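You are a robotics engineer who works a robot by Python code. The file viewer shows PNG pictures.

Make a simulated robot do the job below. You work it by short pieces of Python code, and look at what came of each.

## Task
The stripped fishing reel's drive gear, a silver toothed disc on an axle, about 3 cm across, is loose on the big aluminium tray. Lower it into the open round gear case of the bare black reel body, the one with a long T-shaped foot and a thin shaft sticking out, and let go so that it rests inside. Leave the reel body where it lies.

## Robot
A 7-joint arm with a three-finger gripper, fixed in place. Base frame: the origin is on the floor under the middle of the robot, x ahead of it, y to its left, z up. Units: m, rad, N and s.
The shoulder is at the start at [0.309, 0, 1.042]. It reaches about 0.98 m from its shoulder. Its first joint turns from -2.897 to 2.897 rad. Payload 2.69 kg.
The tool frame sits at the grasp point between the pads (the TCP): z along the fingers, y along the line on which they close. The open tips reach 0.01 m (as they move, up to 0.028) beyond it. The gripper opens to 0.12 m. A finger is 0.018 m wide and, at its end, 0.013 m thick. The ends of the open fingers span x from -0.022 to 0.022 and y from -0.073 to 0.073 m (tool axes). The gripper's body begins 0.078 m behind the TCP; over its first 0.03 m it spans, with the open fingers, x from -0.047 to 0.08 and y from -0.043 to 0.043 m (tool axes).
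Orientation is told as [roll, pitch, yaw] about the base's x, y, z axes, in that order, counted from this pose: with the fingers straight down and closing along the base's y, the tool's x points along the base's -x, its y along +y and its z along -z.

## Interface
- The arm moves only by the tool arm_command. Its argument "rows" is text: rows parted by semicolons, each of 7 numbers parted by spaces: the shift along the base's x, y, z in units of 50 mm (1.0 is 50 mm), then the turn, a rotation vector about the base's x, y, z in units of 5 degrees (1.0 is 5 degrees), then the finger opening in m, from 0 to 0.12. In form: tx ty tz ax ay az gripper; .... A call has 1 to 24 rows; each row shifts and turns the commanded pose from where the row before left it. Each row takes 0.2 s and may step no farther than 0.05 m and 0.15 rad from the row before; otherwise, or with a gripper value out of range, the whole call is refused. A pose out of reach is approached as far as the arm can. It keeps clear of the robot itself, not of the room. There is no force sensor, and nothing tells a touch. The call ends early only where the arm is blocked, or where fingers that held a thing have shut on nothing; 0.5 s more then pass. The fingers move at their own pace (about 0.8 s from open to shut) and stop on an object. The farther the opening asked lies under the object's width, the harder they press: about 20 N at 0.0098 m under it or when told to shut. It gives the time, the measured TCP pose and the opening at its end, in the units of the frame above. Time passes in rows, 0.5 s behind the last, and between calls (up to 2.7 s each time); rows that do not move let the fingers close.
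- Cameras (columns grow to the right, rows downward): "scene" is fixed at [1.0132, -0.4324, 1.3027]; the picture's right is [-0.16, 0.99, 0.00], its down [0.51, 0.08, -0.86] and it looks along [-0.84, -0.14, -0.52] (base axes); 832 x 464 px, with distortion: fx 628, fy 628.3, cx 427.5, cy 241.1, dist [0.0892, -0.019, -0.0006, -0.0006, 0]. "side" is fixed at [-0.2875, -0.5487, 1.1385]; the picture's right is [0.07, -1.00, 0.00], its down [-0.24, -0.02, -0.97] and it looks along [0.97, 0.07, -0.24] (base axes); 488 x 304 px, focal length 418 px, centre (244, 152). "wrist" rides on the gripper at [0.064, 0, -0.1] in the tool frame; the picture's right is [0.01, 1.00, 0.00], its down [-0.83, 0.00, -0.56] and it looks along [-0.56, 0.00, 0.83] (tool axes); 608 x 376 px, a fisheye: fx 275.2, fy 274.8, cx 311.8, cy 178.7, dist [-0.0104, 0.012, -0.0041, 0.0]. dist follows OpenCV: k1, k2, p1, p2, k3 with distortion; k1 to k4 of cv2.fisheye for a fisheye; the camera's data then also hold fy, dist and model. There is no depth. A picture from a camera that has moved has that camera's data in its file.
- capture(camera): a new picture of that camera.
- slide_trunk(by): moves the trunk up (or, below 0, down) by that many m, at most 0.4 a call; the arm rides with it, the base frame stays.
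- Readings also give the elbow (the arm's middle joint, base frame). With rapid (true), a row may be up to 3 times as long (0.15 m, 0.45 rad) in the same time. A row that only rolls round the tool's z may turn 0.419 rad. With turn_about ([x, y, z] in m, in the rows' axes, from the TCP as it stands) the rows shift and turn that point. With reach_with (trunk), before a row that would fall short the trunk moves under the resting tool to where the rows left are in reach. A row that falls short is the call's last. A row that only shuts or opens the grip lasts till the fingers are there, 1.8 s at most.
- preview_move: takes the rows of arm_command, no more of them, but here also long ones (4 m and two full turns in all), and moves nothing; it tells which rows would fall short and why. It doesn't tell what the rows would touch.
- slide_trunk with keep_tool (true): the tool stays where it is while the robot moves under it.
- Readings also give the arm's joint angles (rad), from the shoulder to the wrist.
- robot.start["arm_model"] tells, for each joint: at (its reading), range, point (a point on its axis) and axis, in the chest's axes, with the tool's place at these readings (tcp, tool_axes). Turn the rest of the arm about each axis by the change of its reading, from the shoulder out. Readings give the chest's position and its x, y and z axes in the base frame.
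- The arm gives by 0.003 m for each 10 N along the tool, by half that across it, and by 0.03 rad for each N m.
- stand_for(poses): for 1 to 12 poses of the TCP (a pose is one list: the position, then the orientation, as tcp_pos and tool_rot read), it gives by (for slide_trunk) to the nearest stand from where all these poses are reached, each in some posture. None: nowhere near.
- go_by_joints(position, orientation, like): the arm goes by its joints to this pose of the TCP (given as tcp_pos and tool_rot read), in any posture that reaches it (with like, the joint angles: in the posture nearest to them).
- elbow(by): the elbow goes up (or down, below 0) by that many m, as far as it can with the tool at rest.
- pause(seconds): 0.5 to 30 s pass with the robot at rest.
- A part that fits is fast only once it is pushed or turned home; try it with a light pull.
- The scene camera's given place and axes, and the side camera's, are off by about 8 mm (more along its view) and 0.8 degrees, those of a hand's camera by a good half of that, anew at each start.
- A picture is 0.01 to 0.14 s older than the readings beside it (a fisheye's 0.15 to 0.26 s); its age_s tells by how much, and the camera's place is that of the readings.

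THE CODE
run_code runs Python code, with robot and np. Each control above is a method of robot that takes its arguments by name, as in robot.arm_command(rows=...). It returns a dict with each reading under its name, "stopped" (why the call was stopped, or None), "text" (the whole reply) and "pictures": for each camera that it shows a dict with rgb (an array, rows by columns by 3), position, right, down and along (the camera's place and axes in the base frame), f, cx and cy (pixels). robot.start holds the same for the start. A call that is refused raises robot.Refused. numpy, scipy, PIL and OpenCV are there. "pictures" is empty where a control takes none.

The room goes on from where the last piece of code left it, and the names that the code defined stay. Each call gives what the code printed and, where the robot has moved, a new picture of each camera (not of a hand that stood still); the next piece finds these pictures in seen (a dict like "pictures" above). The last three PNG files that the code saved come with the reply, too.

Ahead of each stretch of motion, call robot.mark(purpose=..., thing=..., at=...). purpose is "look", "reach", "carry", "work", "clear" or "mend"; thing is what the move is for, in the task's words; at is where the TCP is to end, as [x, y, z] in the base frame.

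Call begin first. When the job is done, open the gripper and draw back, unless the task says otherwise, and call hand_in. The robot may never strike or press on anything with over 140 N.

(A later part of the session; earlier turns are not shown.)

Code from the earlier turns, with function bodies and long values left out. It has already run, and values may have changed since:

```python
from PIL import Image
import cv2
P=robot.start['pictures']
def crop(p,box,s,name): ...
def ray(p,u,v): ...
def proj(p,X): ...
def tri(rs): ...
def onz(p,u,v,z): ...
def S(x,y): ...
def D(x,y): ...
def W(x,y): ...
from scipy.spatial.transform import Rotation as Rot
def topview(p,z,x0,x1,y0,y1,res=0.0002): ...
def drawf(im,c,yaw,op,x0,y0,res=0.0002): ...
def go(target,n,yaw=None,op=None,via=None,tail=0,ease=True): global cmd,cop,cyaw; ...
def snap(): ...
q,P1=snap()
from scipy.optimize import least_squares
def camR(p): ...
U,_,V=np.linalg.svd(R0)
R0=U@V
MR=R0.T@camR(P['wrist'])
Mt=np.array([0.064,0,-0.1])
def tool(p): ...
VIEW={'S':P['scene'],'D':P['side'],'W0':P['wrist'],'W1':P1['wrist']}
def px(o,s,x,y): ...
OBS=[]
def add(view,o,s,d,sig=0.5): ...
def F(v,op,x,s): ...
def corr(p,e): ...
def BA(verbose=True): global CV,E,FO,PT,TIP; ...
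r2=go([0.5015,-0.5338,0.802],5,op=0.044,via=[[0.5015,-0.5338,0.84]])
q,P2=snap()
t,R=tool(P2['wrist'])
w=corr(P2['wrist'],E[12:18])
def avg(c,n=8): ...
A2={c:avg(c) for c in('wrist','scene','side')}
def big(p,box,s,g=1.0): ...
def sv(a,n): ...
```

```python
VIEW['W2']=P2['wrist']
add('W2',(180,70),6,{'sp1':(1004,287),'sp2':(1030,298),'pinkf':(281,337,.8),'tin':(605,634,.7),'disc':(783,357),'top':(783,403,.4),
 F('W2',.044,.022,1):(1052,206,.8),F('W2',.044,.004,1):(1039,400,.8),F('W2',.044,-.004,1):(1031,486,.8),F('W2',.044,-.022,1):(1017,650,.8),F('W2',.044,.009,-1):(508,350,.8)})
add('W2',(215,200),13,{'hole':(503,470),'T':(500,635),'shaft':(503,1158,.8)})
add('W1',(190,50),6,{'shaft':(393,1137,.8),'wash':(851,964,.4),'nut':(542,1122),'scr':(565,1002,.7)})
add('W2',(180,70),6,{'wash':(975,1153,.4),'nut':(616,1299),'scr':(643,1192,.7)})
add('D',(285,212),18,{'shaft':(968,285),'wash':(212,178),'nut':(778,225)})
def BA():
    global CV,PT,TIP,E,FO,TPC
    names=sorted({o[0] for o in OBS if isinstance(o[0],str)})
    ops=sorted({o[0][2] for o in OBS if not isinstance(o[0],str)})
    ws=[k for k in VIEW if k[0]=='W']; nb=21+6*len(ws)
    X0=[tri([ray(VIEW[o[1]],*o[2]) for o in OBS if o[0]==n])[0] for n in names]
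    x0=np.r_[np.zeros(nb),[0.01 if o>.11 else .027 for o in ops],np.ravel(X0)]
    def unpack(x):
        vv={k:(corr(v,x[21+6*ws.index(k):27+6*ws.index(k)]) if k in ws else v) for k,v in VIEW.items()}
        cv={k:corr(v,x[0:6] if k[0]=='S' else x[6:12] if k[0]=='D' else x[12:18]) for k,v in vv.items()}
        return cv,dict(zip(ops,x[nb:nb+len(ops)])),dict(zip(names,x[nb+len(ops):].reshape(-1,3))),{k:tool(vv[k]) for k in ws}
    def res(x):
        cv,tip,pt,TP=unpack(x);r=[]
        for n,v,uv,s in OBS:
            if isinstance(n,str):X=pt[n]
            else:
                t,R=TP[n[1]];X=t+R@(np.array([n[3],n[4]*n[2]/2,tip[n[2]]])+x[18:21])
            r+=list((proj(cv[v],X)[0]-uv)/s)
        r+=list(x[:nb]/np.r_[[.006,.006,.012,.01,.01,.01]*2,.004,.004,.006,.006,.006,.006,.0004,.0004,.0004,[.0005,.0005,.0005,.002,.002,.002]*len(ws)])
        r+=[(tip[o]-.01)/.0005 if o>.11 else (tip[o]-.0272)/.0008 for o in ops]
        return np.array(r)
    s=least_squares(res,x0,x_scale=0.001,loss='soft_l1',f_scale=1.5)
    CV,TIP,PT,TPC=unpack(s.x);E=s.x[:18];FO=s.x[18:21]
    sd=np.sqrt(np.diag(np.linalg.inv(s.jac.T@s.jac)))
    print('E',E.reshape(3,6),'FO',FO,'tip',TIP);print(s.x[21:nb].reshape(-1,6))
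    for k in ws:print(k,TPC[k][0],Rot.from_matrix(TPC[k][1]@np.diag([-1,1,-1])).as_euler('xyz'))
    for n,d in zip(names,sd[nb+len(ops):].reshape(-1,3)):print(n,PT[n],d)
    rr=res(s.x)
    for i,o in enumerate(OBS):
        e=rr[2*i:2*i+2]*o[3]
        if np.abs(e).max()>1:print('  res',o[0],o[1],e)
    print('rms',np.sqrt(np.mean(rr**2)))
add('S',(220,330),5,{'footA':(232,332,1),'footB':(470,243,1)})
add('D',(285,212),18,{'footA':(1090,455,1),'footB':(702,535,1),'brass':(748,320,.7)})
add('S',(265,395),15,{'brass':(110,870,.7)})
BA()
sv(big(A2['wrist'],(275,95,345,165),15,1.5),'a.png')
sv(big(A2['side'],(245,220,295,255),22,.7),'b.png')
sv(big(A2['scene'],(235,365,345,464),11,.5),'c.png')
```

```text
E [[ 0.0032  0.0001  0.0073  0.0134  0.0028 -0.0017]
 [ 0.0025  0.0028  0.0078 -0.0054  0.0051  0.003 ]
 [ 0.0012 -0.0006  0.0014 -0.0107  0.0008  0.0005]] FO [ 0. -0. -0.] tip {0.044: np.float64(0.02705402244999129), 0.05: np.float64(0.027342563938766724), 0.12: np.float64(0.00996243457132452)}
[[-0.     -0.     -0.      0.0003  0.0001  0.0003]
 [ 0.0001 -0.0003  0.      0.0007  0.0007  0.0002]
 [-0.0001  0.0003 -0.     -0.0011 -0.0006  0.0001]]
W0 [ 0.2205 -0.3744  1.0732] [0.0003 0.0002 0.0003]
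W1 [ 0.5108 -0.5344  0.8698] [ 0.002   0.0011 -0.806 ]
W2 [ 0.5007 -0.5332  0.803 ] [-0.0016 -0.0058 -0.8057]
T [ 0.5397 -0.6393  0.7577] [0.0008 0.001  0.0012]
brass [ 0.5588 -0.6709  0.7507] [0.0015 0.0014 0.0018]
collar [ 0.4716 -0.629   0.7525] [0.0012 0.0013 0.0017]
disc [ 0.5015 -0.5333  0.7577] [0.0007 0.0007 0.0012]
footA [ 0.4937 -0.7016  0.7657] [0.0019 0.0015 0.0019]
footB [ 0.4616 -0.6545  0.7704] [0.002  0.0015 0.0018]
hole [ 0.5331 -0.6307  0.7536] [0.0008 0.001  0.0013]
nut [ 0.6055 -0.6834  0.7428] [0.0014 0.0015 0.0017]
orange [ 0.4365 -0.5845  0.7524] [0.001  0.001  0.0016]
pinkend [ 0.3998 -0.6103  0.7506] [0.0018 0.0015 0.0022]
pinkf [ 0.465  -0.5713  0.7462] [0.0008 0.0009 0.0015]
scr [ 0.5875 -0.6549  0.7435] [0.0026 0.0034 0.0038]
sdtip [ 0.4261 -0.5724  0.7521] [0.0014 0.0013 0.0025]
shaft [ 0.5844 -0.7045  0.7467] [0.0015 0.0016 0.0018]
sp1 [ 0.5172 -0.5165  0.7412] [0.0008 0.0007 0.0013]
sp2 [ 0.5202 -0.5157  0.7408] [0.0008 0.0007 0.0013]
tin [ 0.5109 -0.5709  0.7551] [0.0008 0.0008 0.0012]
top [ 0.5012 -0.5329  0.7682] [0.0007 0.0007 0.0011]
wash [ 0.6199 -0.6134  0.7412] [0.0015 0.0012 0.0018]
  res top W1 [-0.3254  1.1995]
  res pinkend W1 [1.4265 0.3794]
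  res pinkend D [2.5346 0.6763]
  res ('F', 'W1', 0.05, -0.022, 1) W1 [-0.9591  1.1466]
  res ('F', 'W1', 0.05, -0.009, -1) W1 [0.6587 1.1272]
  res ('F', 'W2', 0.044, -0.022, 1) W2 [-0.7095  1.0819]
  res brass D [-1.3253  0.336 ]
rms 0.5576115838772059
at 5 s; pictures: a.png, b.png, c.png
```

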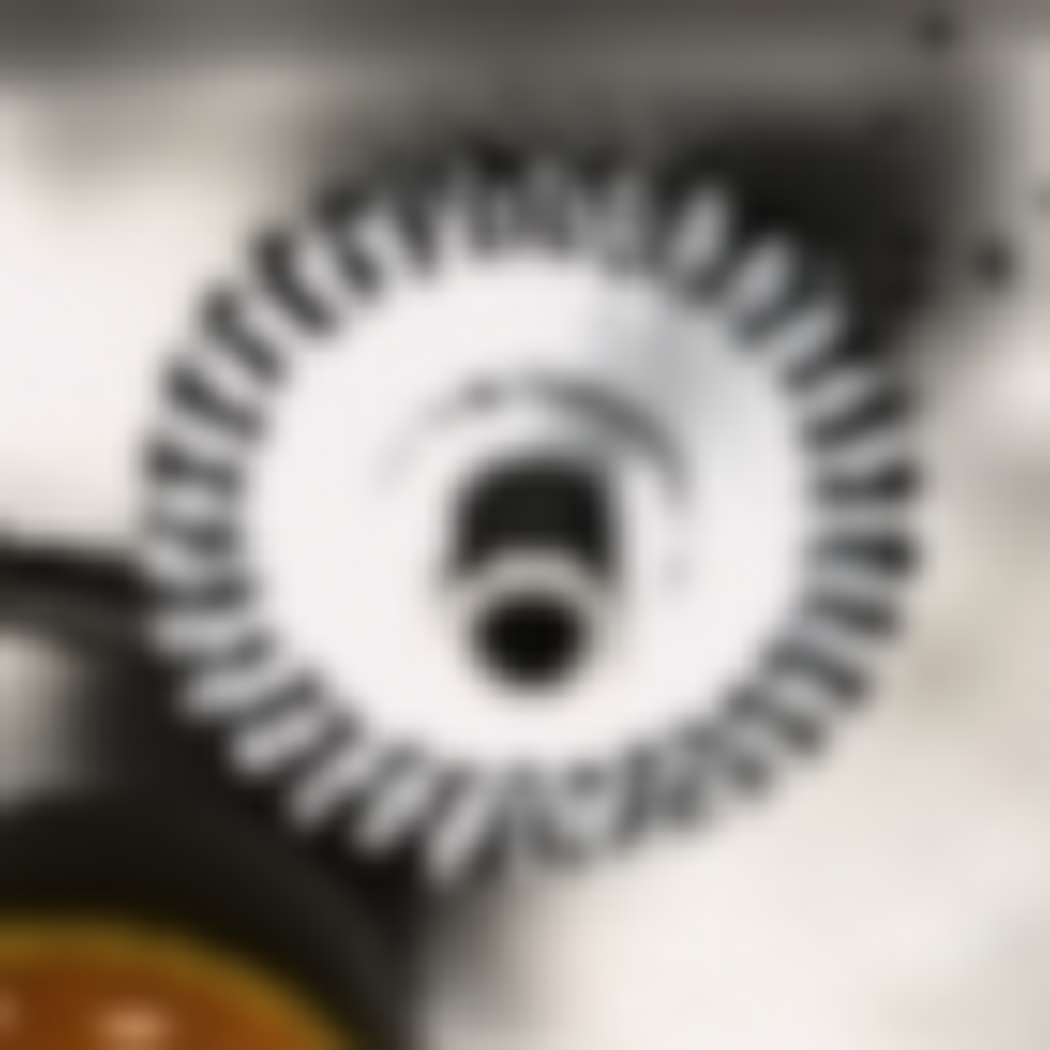

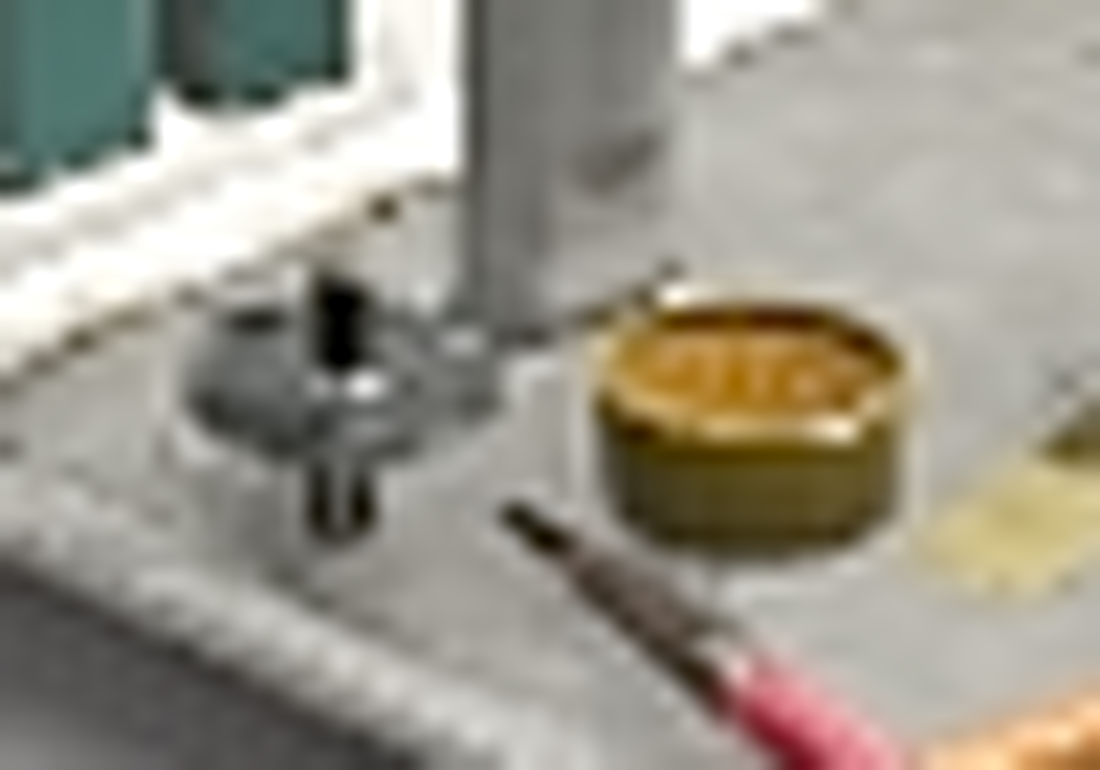

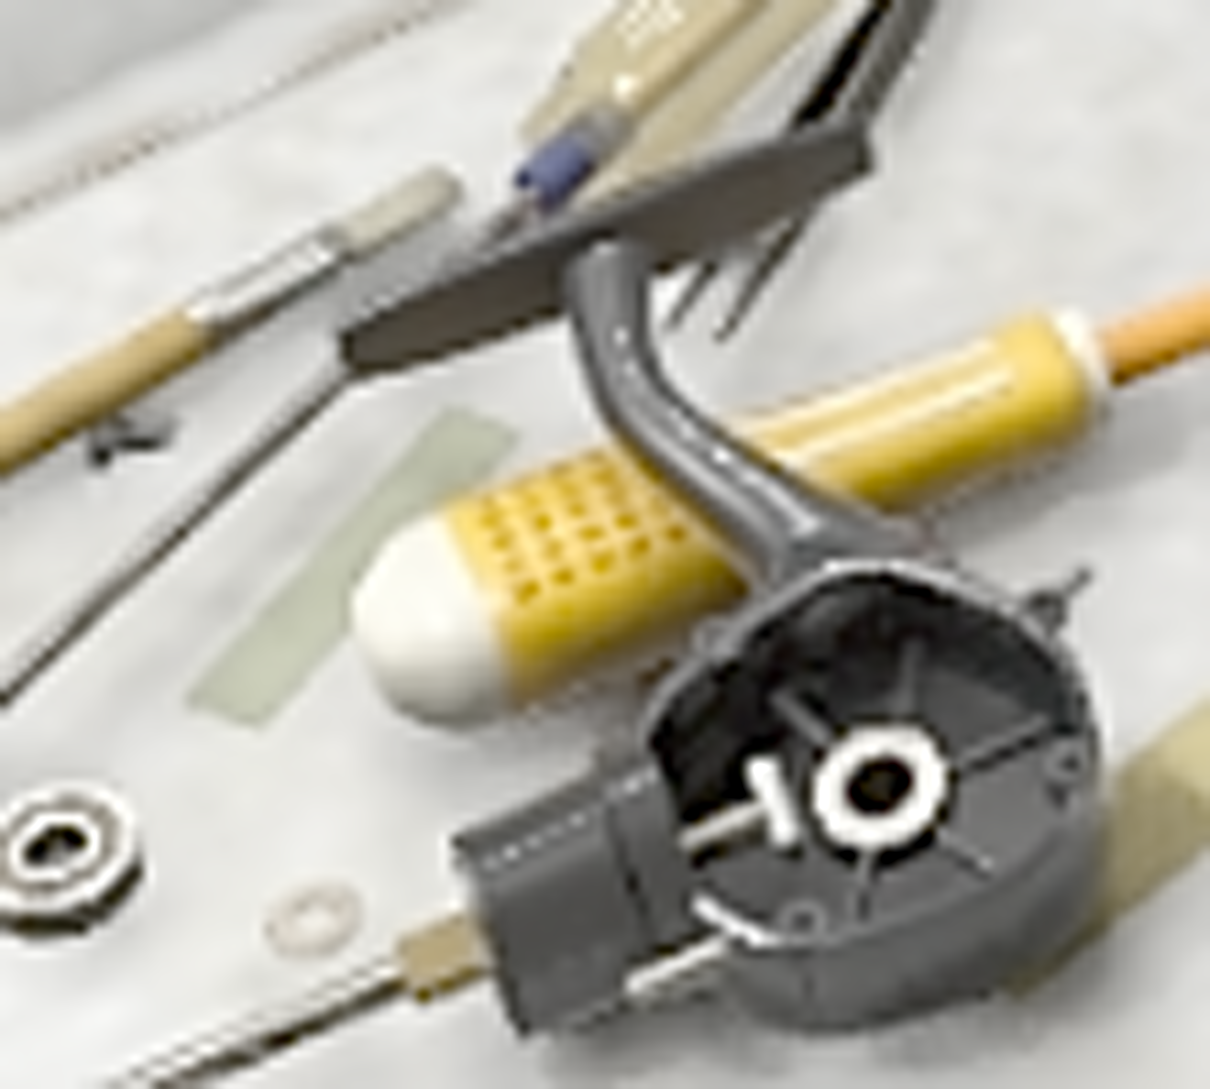

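```python
n=np.array([.205,.025,1]);n/=np.linalg.norm(n)
def onpl(p,uv,X0,n):
    o,d=ray(p,*uv);return o+d*((X0-o)@n)/(d@n)
rimS=[(430,555),(450,490),(500,450),(560,410),(620,360),(680,325),(750,320),(830,340),(910,380),(980,440),(1030,510),(1045,590),(1030,650),(980,705),(900,755),(800,800),(700,828),(620,835),(560,818),(505,785)]
rimS=[px((265,395),15,*a) for a in rimS]
def over(p,cam,box,s,curves,g=.5):
    a=big(p,box,s,g).copy()
    for X,col in curves:
        uv=(proj(cam,X)+.5-box[:2])*s
        cv2.polylines(a,[(uv*16).astype(np.int32)],False,col,1,cv2.LINE_AA,4)
    return a
cs=[]
for h,col in[(.006,(255,0,0)),(.009,(0,255,0)),(.012,(0,160,255))]:
    X=np.array([onpl(CV['S'],uv,PT['hole']+h*n,n) for uv in rimS]);cs.append((X,col))
    print(h,np.linalg.norm(X-PT['hole']-h*n,axis=1)*1000)
sv(over(A2['side'],CV['D'],(285,212,355,255),18,cs),'a.png')
sv(over(A2['wrist'],CV['W2'],(215,200,295,290),11,cs),'b.png')
sv(over(P1['wrist'],CV['W1'],(230,150,295,225),13,cs),'c.png')
z=np.array([0,0,1.])
for nm,a,b,zz in[('outer',(135,510),(925,510),.757),('inner',(248,510),(812,510),.7577),('axle',(447,540),(622,540),.763)]:
    A=onpl(CV['W2'],px((275,95),15,*a),z*zz,z);B=onpl(CV['W2'],px((275,95),15,*b),z*zz,z);print(nm,np.linalg.norm(A-B),(A+B)/2)
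for nm,a,b in[('ring',(660,623),(843,623)),('hole',(703,623),(797,623))]:
    print(nm,np.linalg.norm(onpl(CV['S'],px((265,395),15,*a),PT['hole'],n)-onpl(CV['S'],px((265,395),15,*b),PT['hole'],n)))
```

```text
0.006 [23.4086 23.9716 22.4062 21.1347 21.8522 22.6827 21.8442 20.283  19.3858
 19.699  21.2239 22.3828 22.5928 21.296  19.4212 18.7191 19.5941 20.9168
 21.4013 21.8411]
0.009 [22.5676 22.7441 20.9164 19.3817 19.898  20.6647 19.8773 18.5469 18.1398
 19.1484 21.328  23.0392 23.5984 22.6352 21.0769 20.5386 21.3104 22.4045
 22.6229 22.7119]
0.012 [21.8703 21.6289 19.5162 17.6811 17.9566 18.6467 17.9204 16.8682 17.0311
 18.7828 21.6006 23.8252 24.7022 24.0403 22.7588 22.3583 23.043  23.9396
 23.9242 23.6973]
outer 0.03015603573915156 [ 0.5012 -0.5332  0.757 ]
inner 0.021394735825201808 [ 0.5011 -0.533   0.7577]
axle 0.006408388972430706 [ 0.5004 -0.532   0.763 ]
ring 0.013531891877473414
hole 0.0069507713850067605
at 5 s; pictures: a.png, b.png, c.png
```

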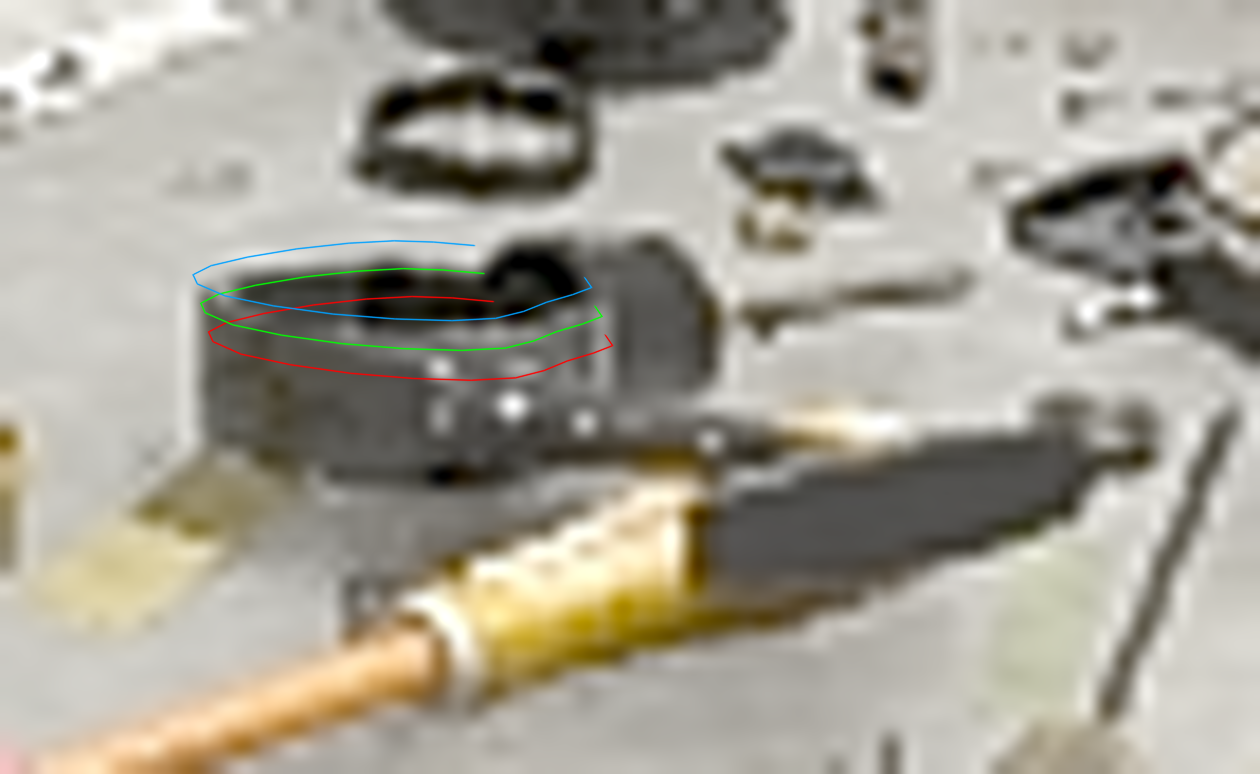

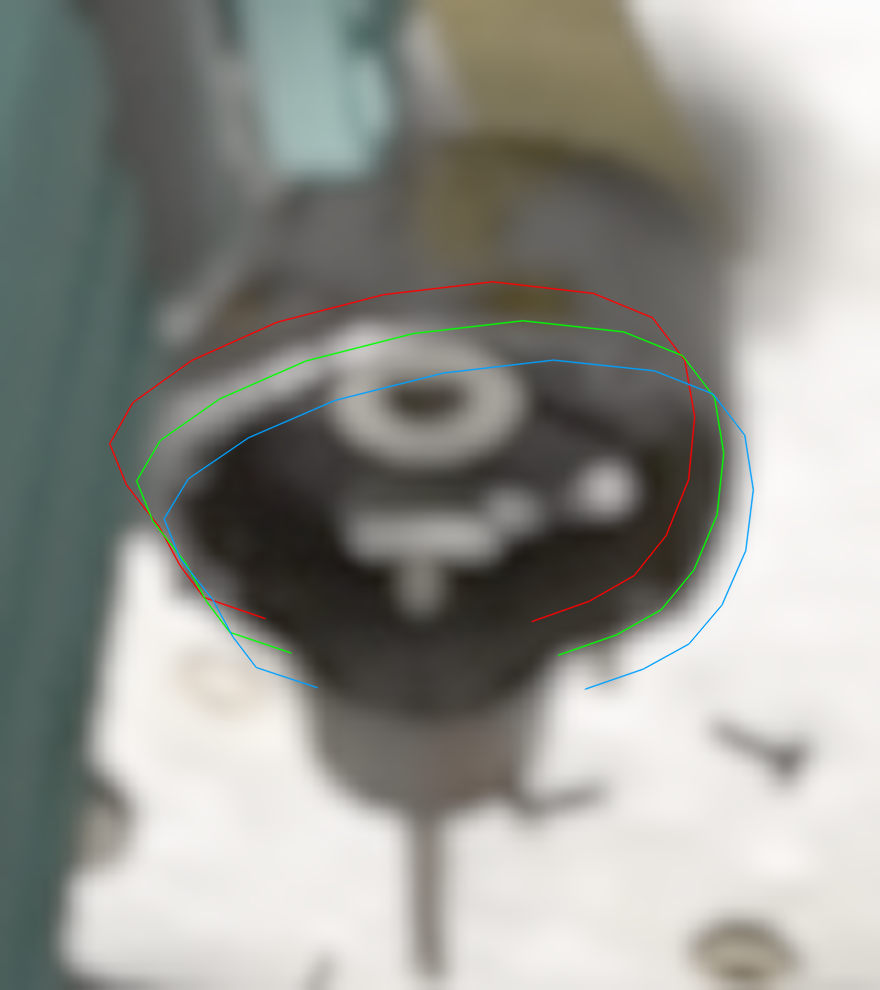

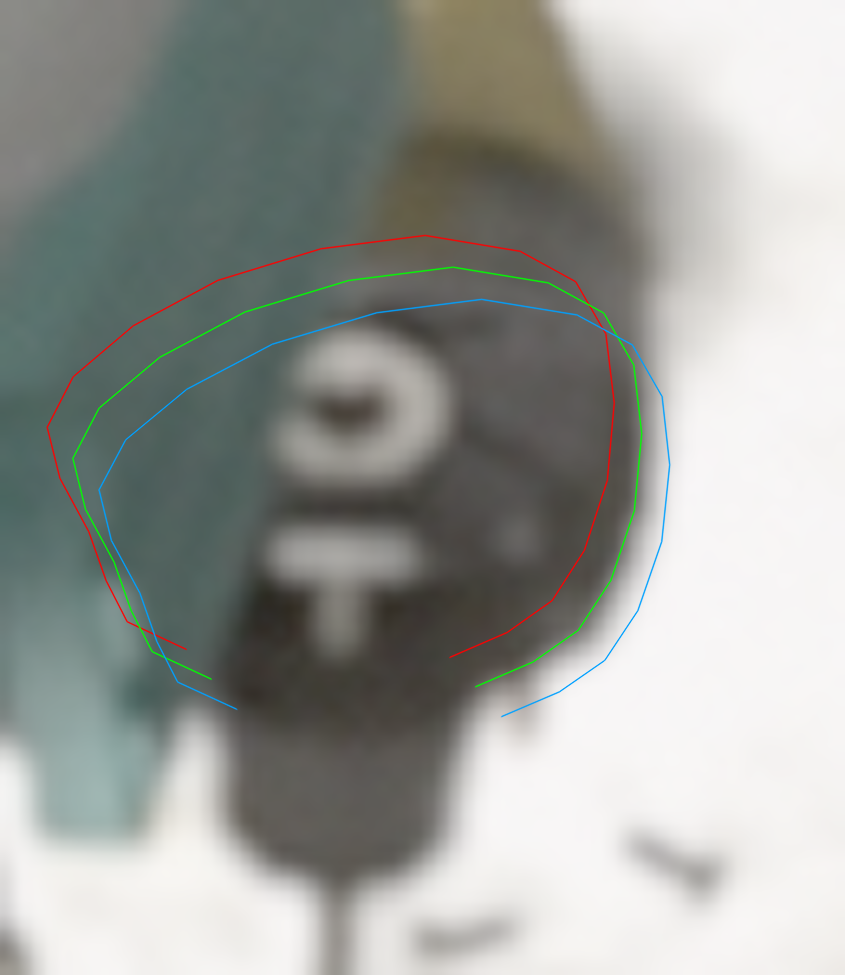

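```python
t,R=TPC['W2']
G=np.array([0.5012,-0.5332,0])
def loc(X):
    d=X-G;return np.array([d[:2]@R[:2,0],d[:2]@R[:2,1],X[2]])
X,e=tri([ray(CV['S'],*px((350,290),7,493,943)),ray(CV['W1'],*px((190,50),6,666,52)),ray(CV['W2'],*px((180,70),6,762,105))]);print('dirt',loc(X),e)
cs=[]
for xx,zz,col in[(.022,.753,(255,0,0)),(.035,.765,(0,255,0)),(.040,.765,(0,0,255)),(loc(X)[0],X[2],(255,0,255))]:
    cs.append((np.array([[*(G[:2]+R[:2,0]*xx+R[:2,1]*y),zz] for y in np.linspace(-.03,.035,20)]),col))
sv(over(P['scene'],CV['S'],(350,360,480,464),9,cs,1),'a.png')
sv(over(A2['wrist'],CV['W2'],(240,35,400,165),7,cs,1),'b.png')
sv(over(P['side'],CV['D'],(225,215,295,270),14,cs,1),'c.png')
```

```text
dirt [ 0.02   -0.0017  0.7408] [7.748823057746211e-05, 0.0004276459775360908, 0.00043359962176443373]
at 5 s; pictures: a.png, b.png, c.png
```

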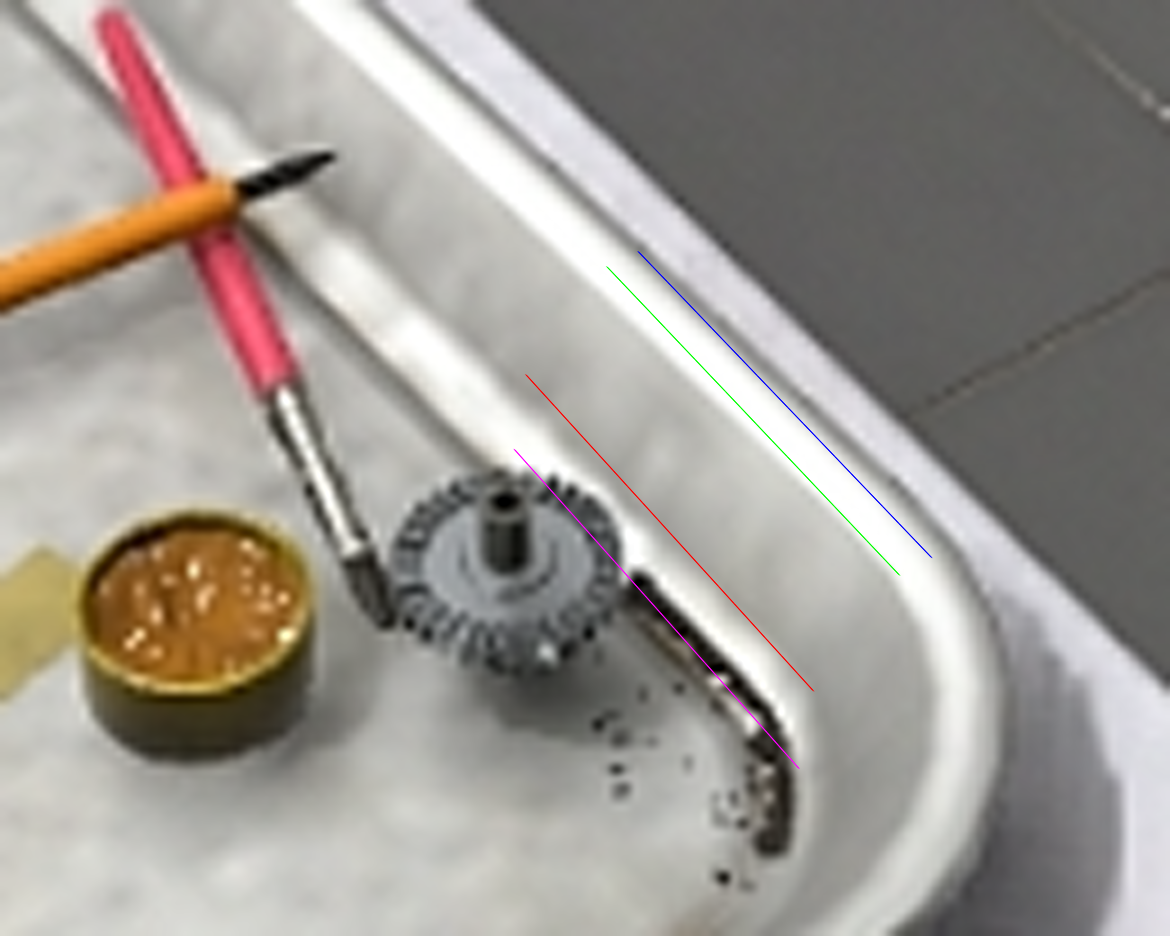

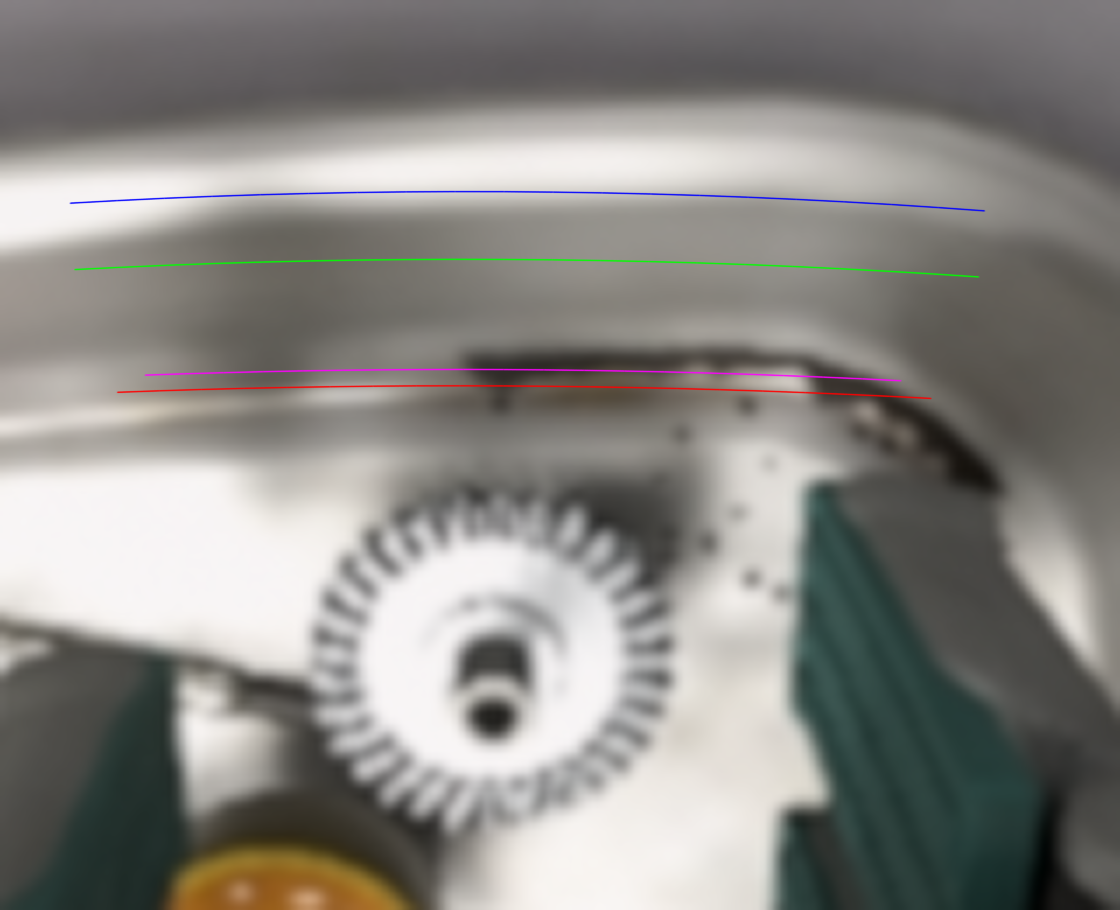

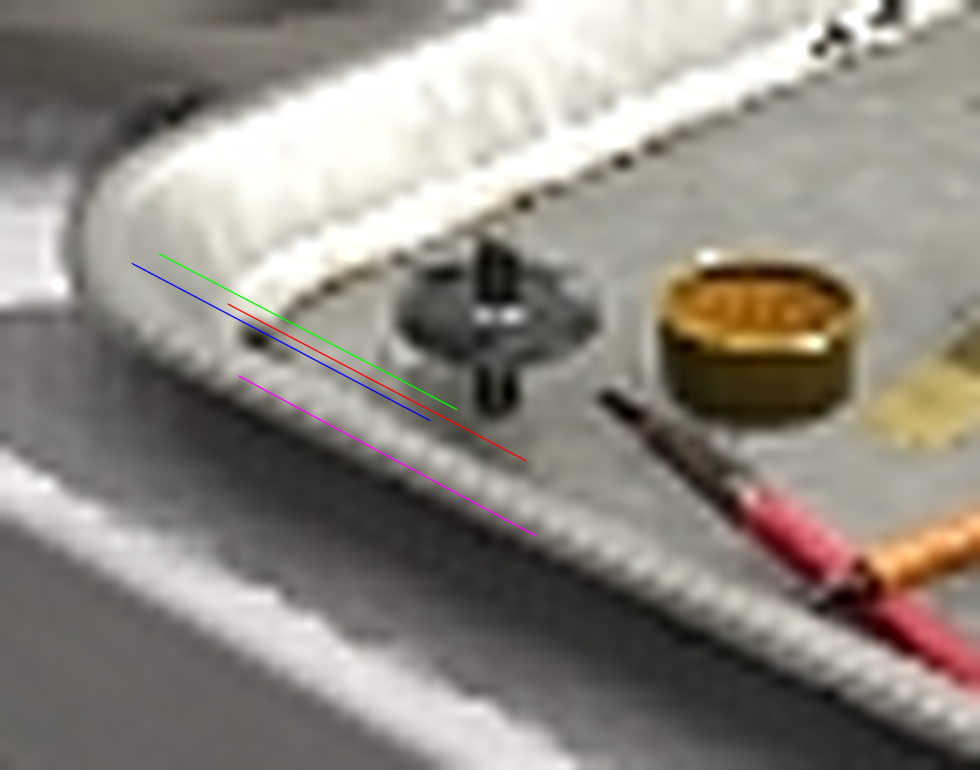

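```python
robot.mark(purpose="reach",thing="drive gear",at=[0.5015,-0.5335,0.7805])
r3=go([0.5016,-0.5335,0.7803],3,op=0.038)
A3={c:avg(c,4) for c in('wrist','scene','side')}
def show(p):
    t,R=tool(p);print('tool',t,Rot.from_matrix(R@np.diag([-1,1,-1])).as_euler('xyz'));return t,R
t3,R3=show(A3['wrist'])
w=corr(A3['wrist'],E[12:18])
for k in('disc','top','tin','hole','T','sp1','wash'):print(k,(proj(w,PT[k])[0]+.5-[240,90])*8)
sv(big(A3['wrist'],(240,90,390,230),8),'a.png')
sv(big(A3['scene'],(350,360,460,464),9,.8),'b.png')
sv(big(A3['side'],(235,205,295,260),18,.8),'c.png')
```

```text
time_s: 6.4
tcp_pos: [0.5023, -0.5313, 0.7812]
tool_rot: [-0.004, 0.0, -0.805]
opening: 0.0372
joint angles: [1.047, 0.873, -0.257, 1.625, 0.309, 0.682, -0.653]
elbow: [0.4598, -0.2872, 1.2652]
joints allow a turn about the tool's z of: [4.189, -3.316]
trunk travel left (down, up): [-0.338, 0.248]
chest position: [0.3112, 0.0001, 1.0408]
chest axes: [[1.0, 0.0, -0.0009], [0.0, 1.0, 0.0009], [0.0009, -0.0009, 1.0]]
tool [ 0.5008 -0.5334  0.7797] [-0.002   0.0008 -0.8038]
disc [562.1978 471.4771]
top [562.3789 549.9201]
tin [292.9301 870.5088]
hole [  69.5792 1356.458 ]
T [  68.5272 1460.2395]
sp1 [897.7789 349.0838]
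wash [ 832.9897 1547.4436]
at 6 s; pictures: scene, wrist, side, a.png, b.png, c.png
```

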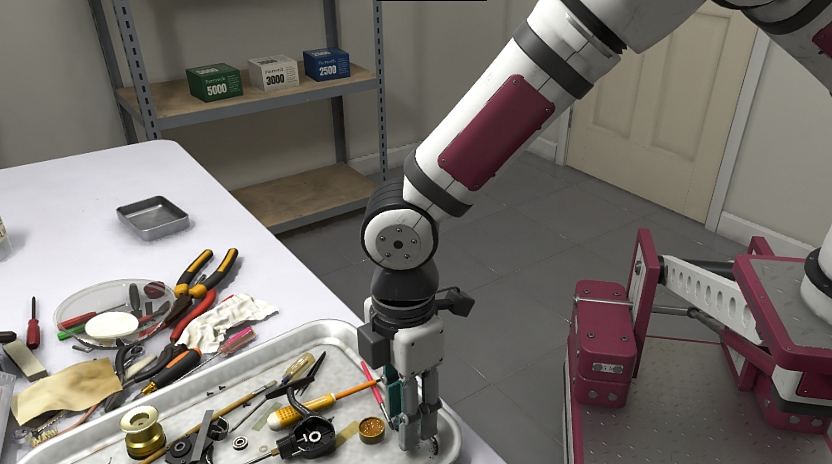

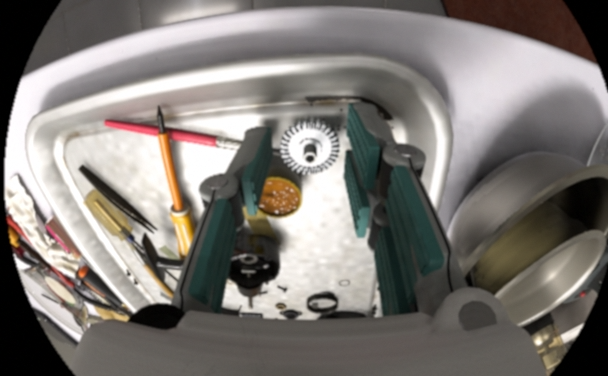

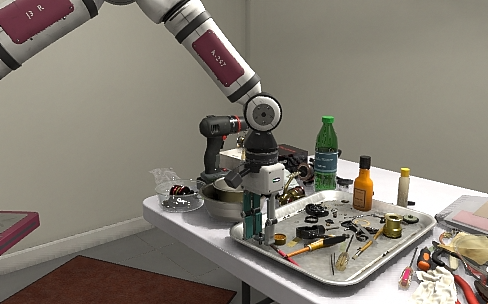

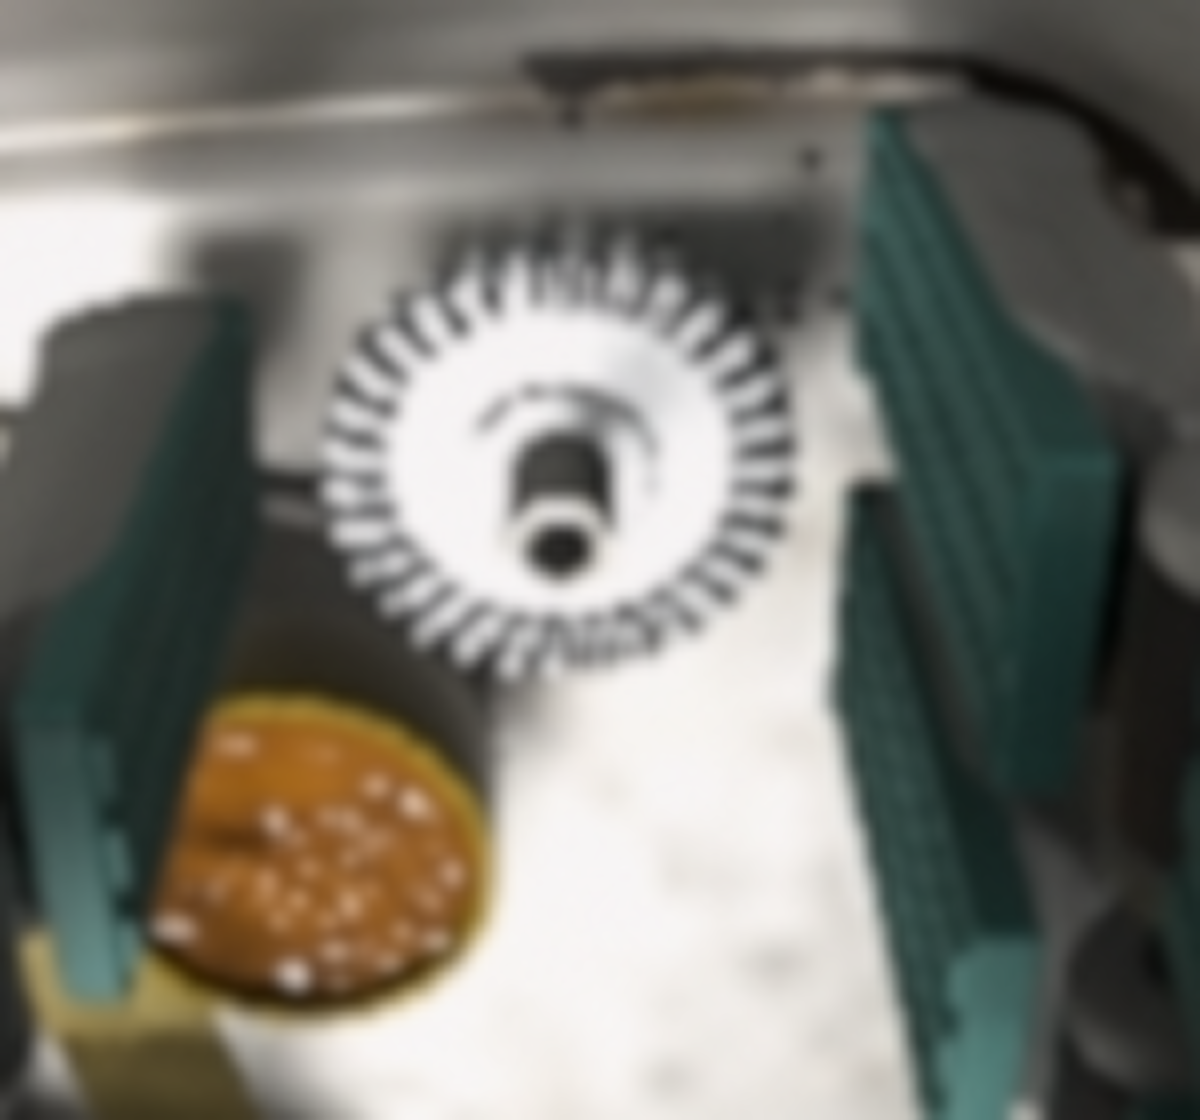

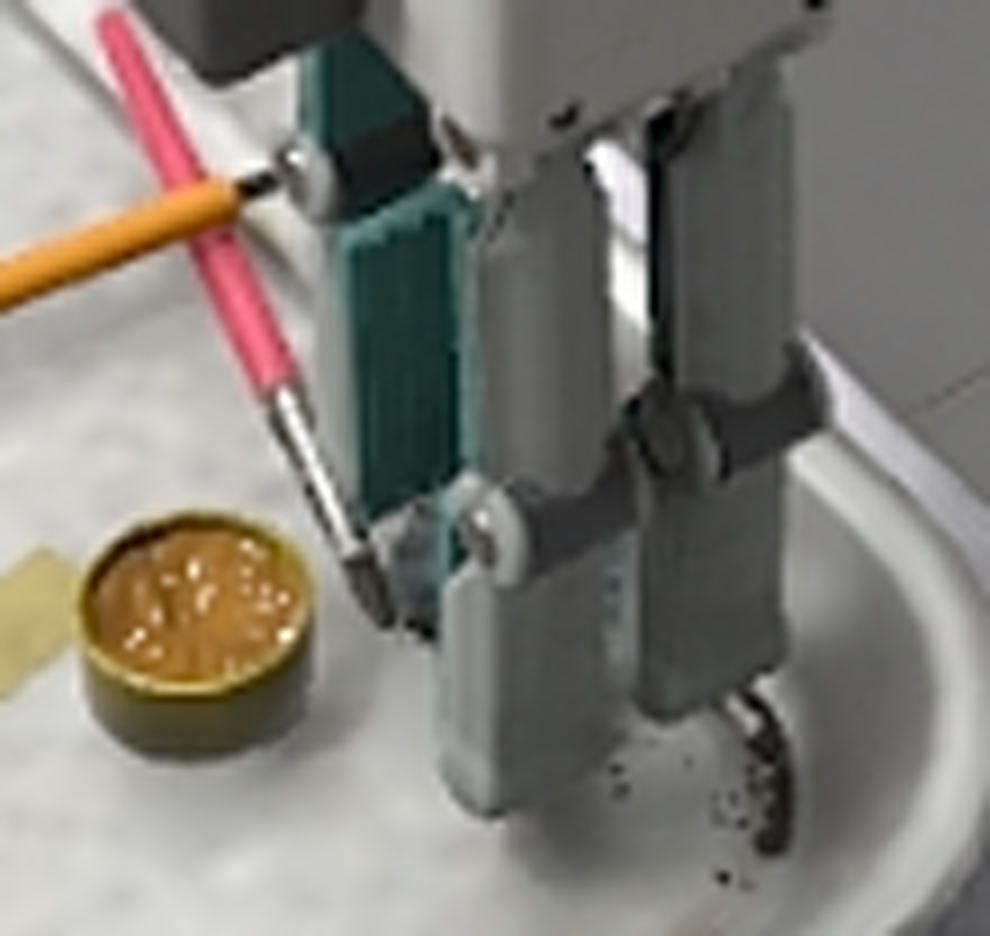

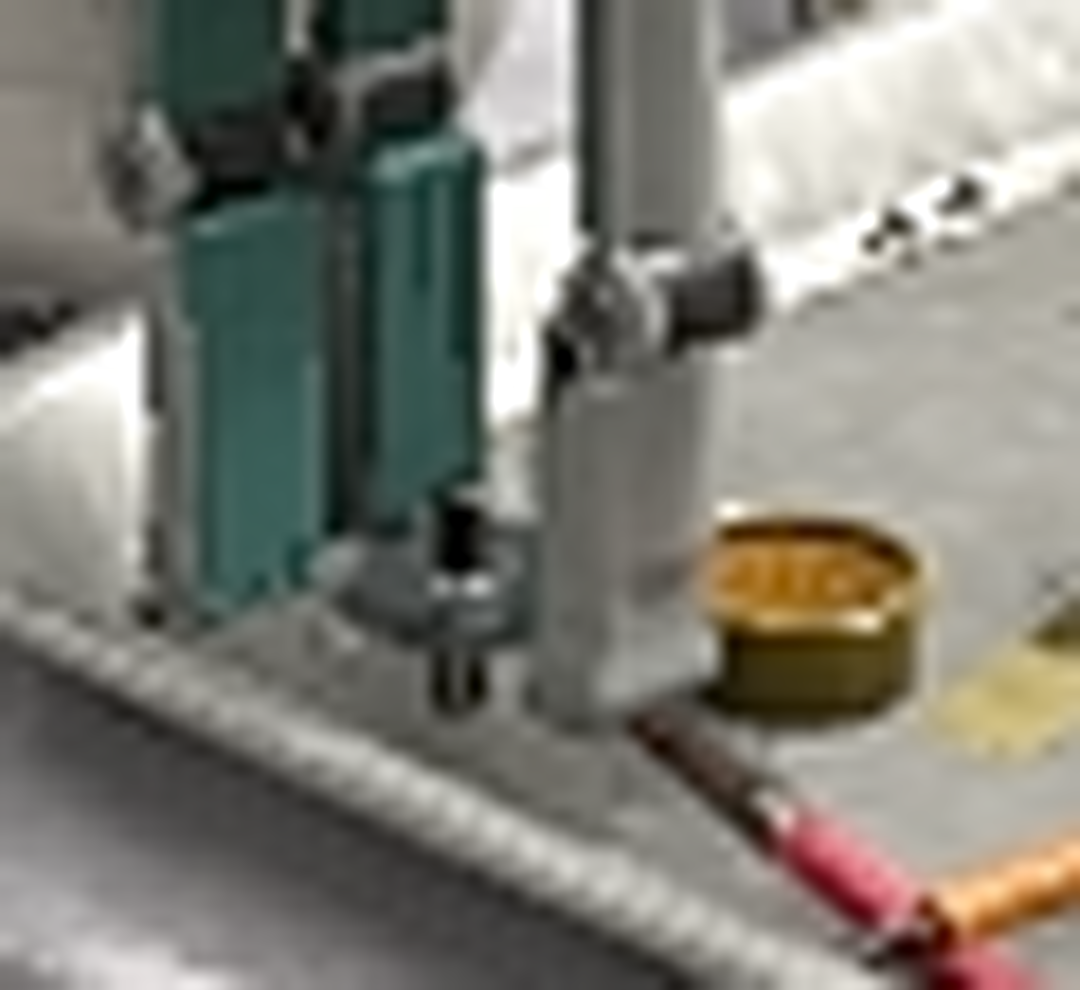

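```python
r4=robot.arm_command(rows="0 0 0 0 0 0 0.031; 0 0 0 0 0 0 0.024");cop=0.024;print(r4['text'])
A4={c:avg(c,4) for c in('wrist','scene','side')}
t4,R4=show(A4['wrist'])
sv(big(A4['wrist'],(240,90,390,230),8),'a.png')
sv(big(A4['side'],(235,205,295,260),18,.8),'c.png')
```

```text
time_s: 7.4
tcp_pos: [0.5014, -0.5313, 0.7811]
tool_rot: [-0.004, 0.006, -0.806]
opening: 0.0289
joint angles: [1.047, 0.876, -0.258, 1.621, 0.307, 0.688, -0.649]
elbow: [0.4649, -0.2864, 1.2639]
joints allow a turn about the tool's z of: [4.189, -3.316]
trunk travel left (down, up): [-0.338, 0.248]
chest position: [0.3112, 0.0, 1.0408]
chest axes: [[1.0, 0.0, -0.0009], [0.0, 1.0, 0.0009], [0.0009, -0.0009, 1.0]]
tool [ 0.501  -0.5331  0.7807] [-0.0025  0.0039 -0.806 ]
at 7 s; pictures: scene, wrist, side, a.png, c.png
```

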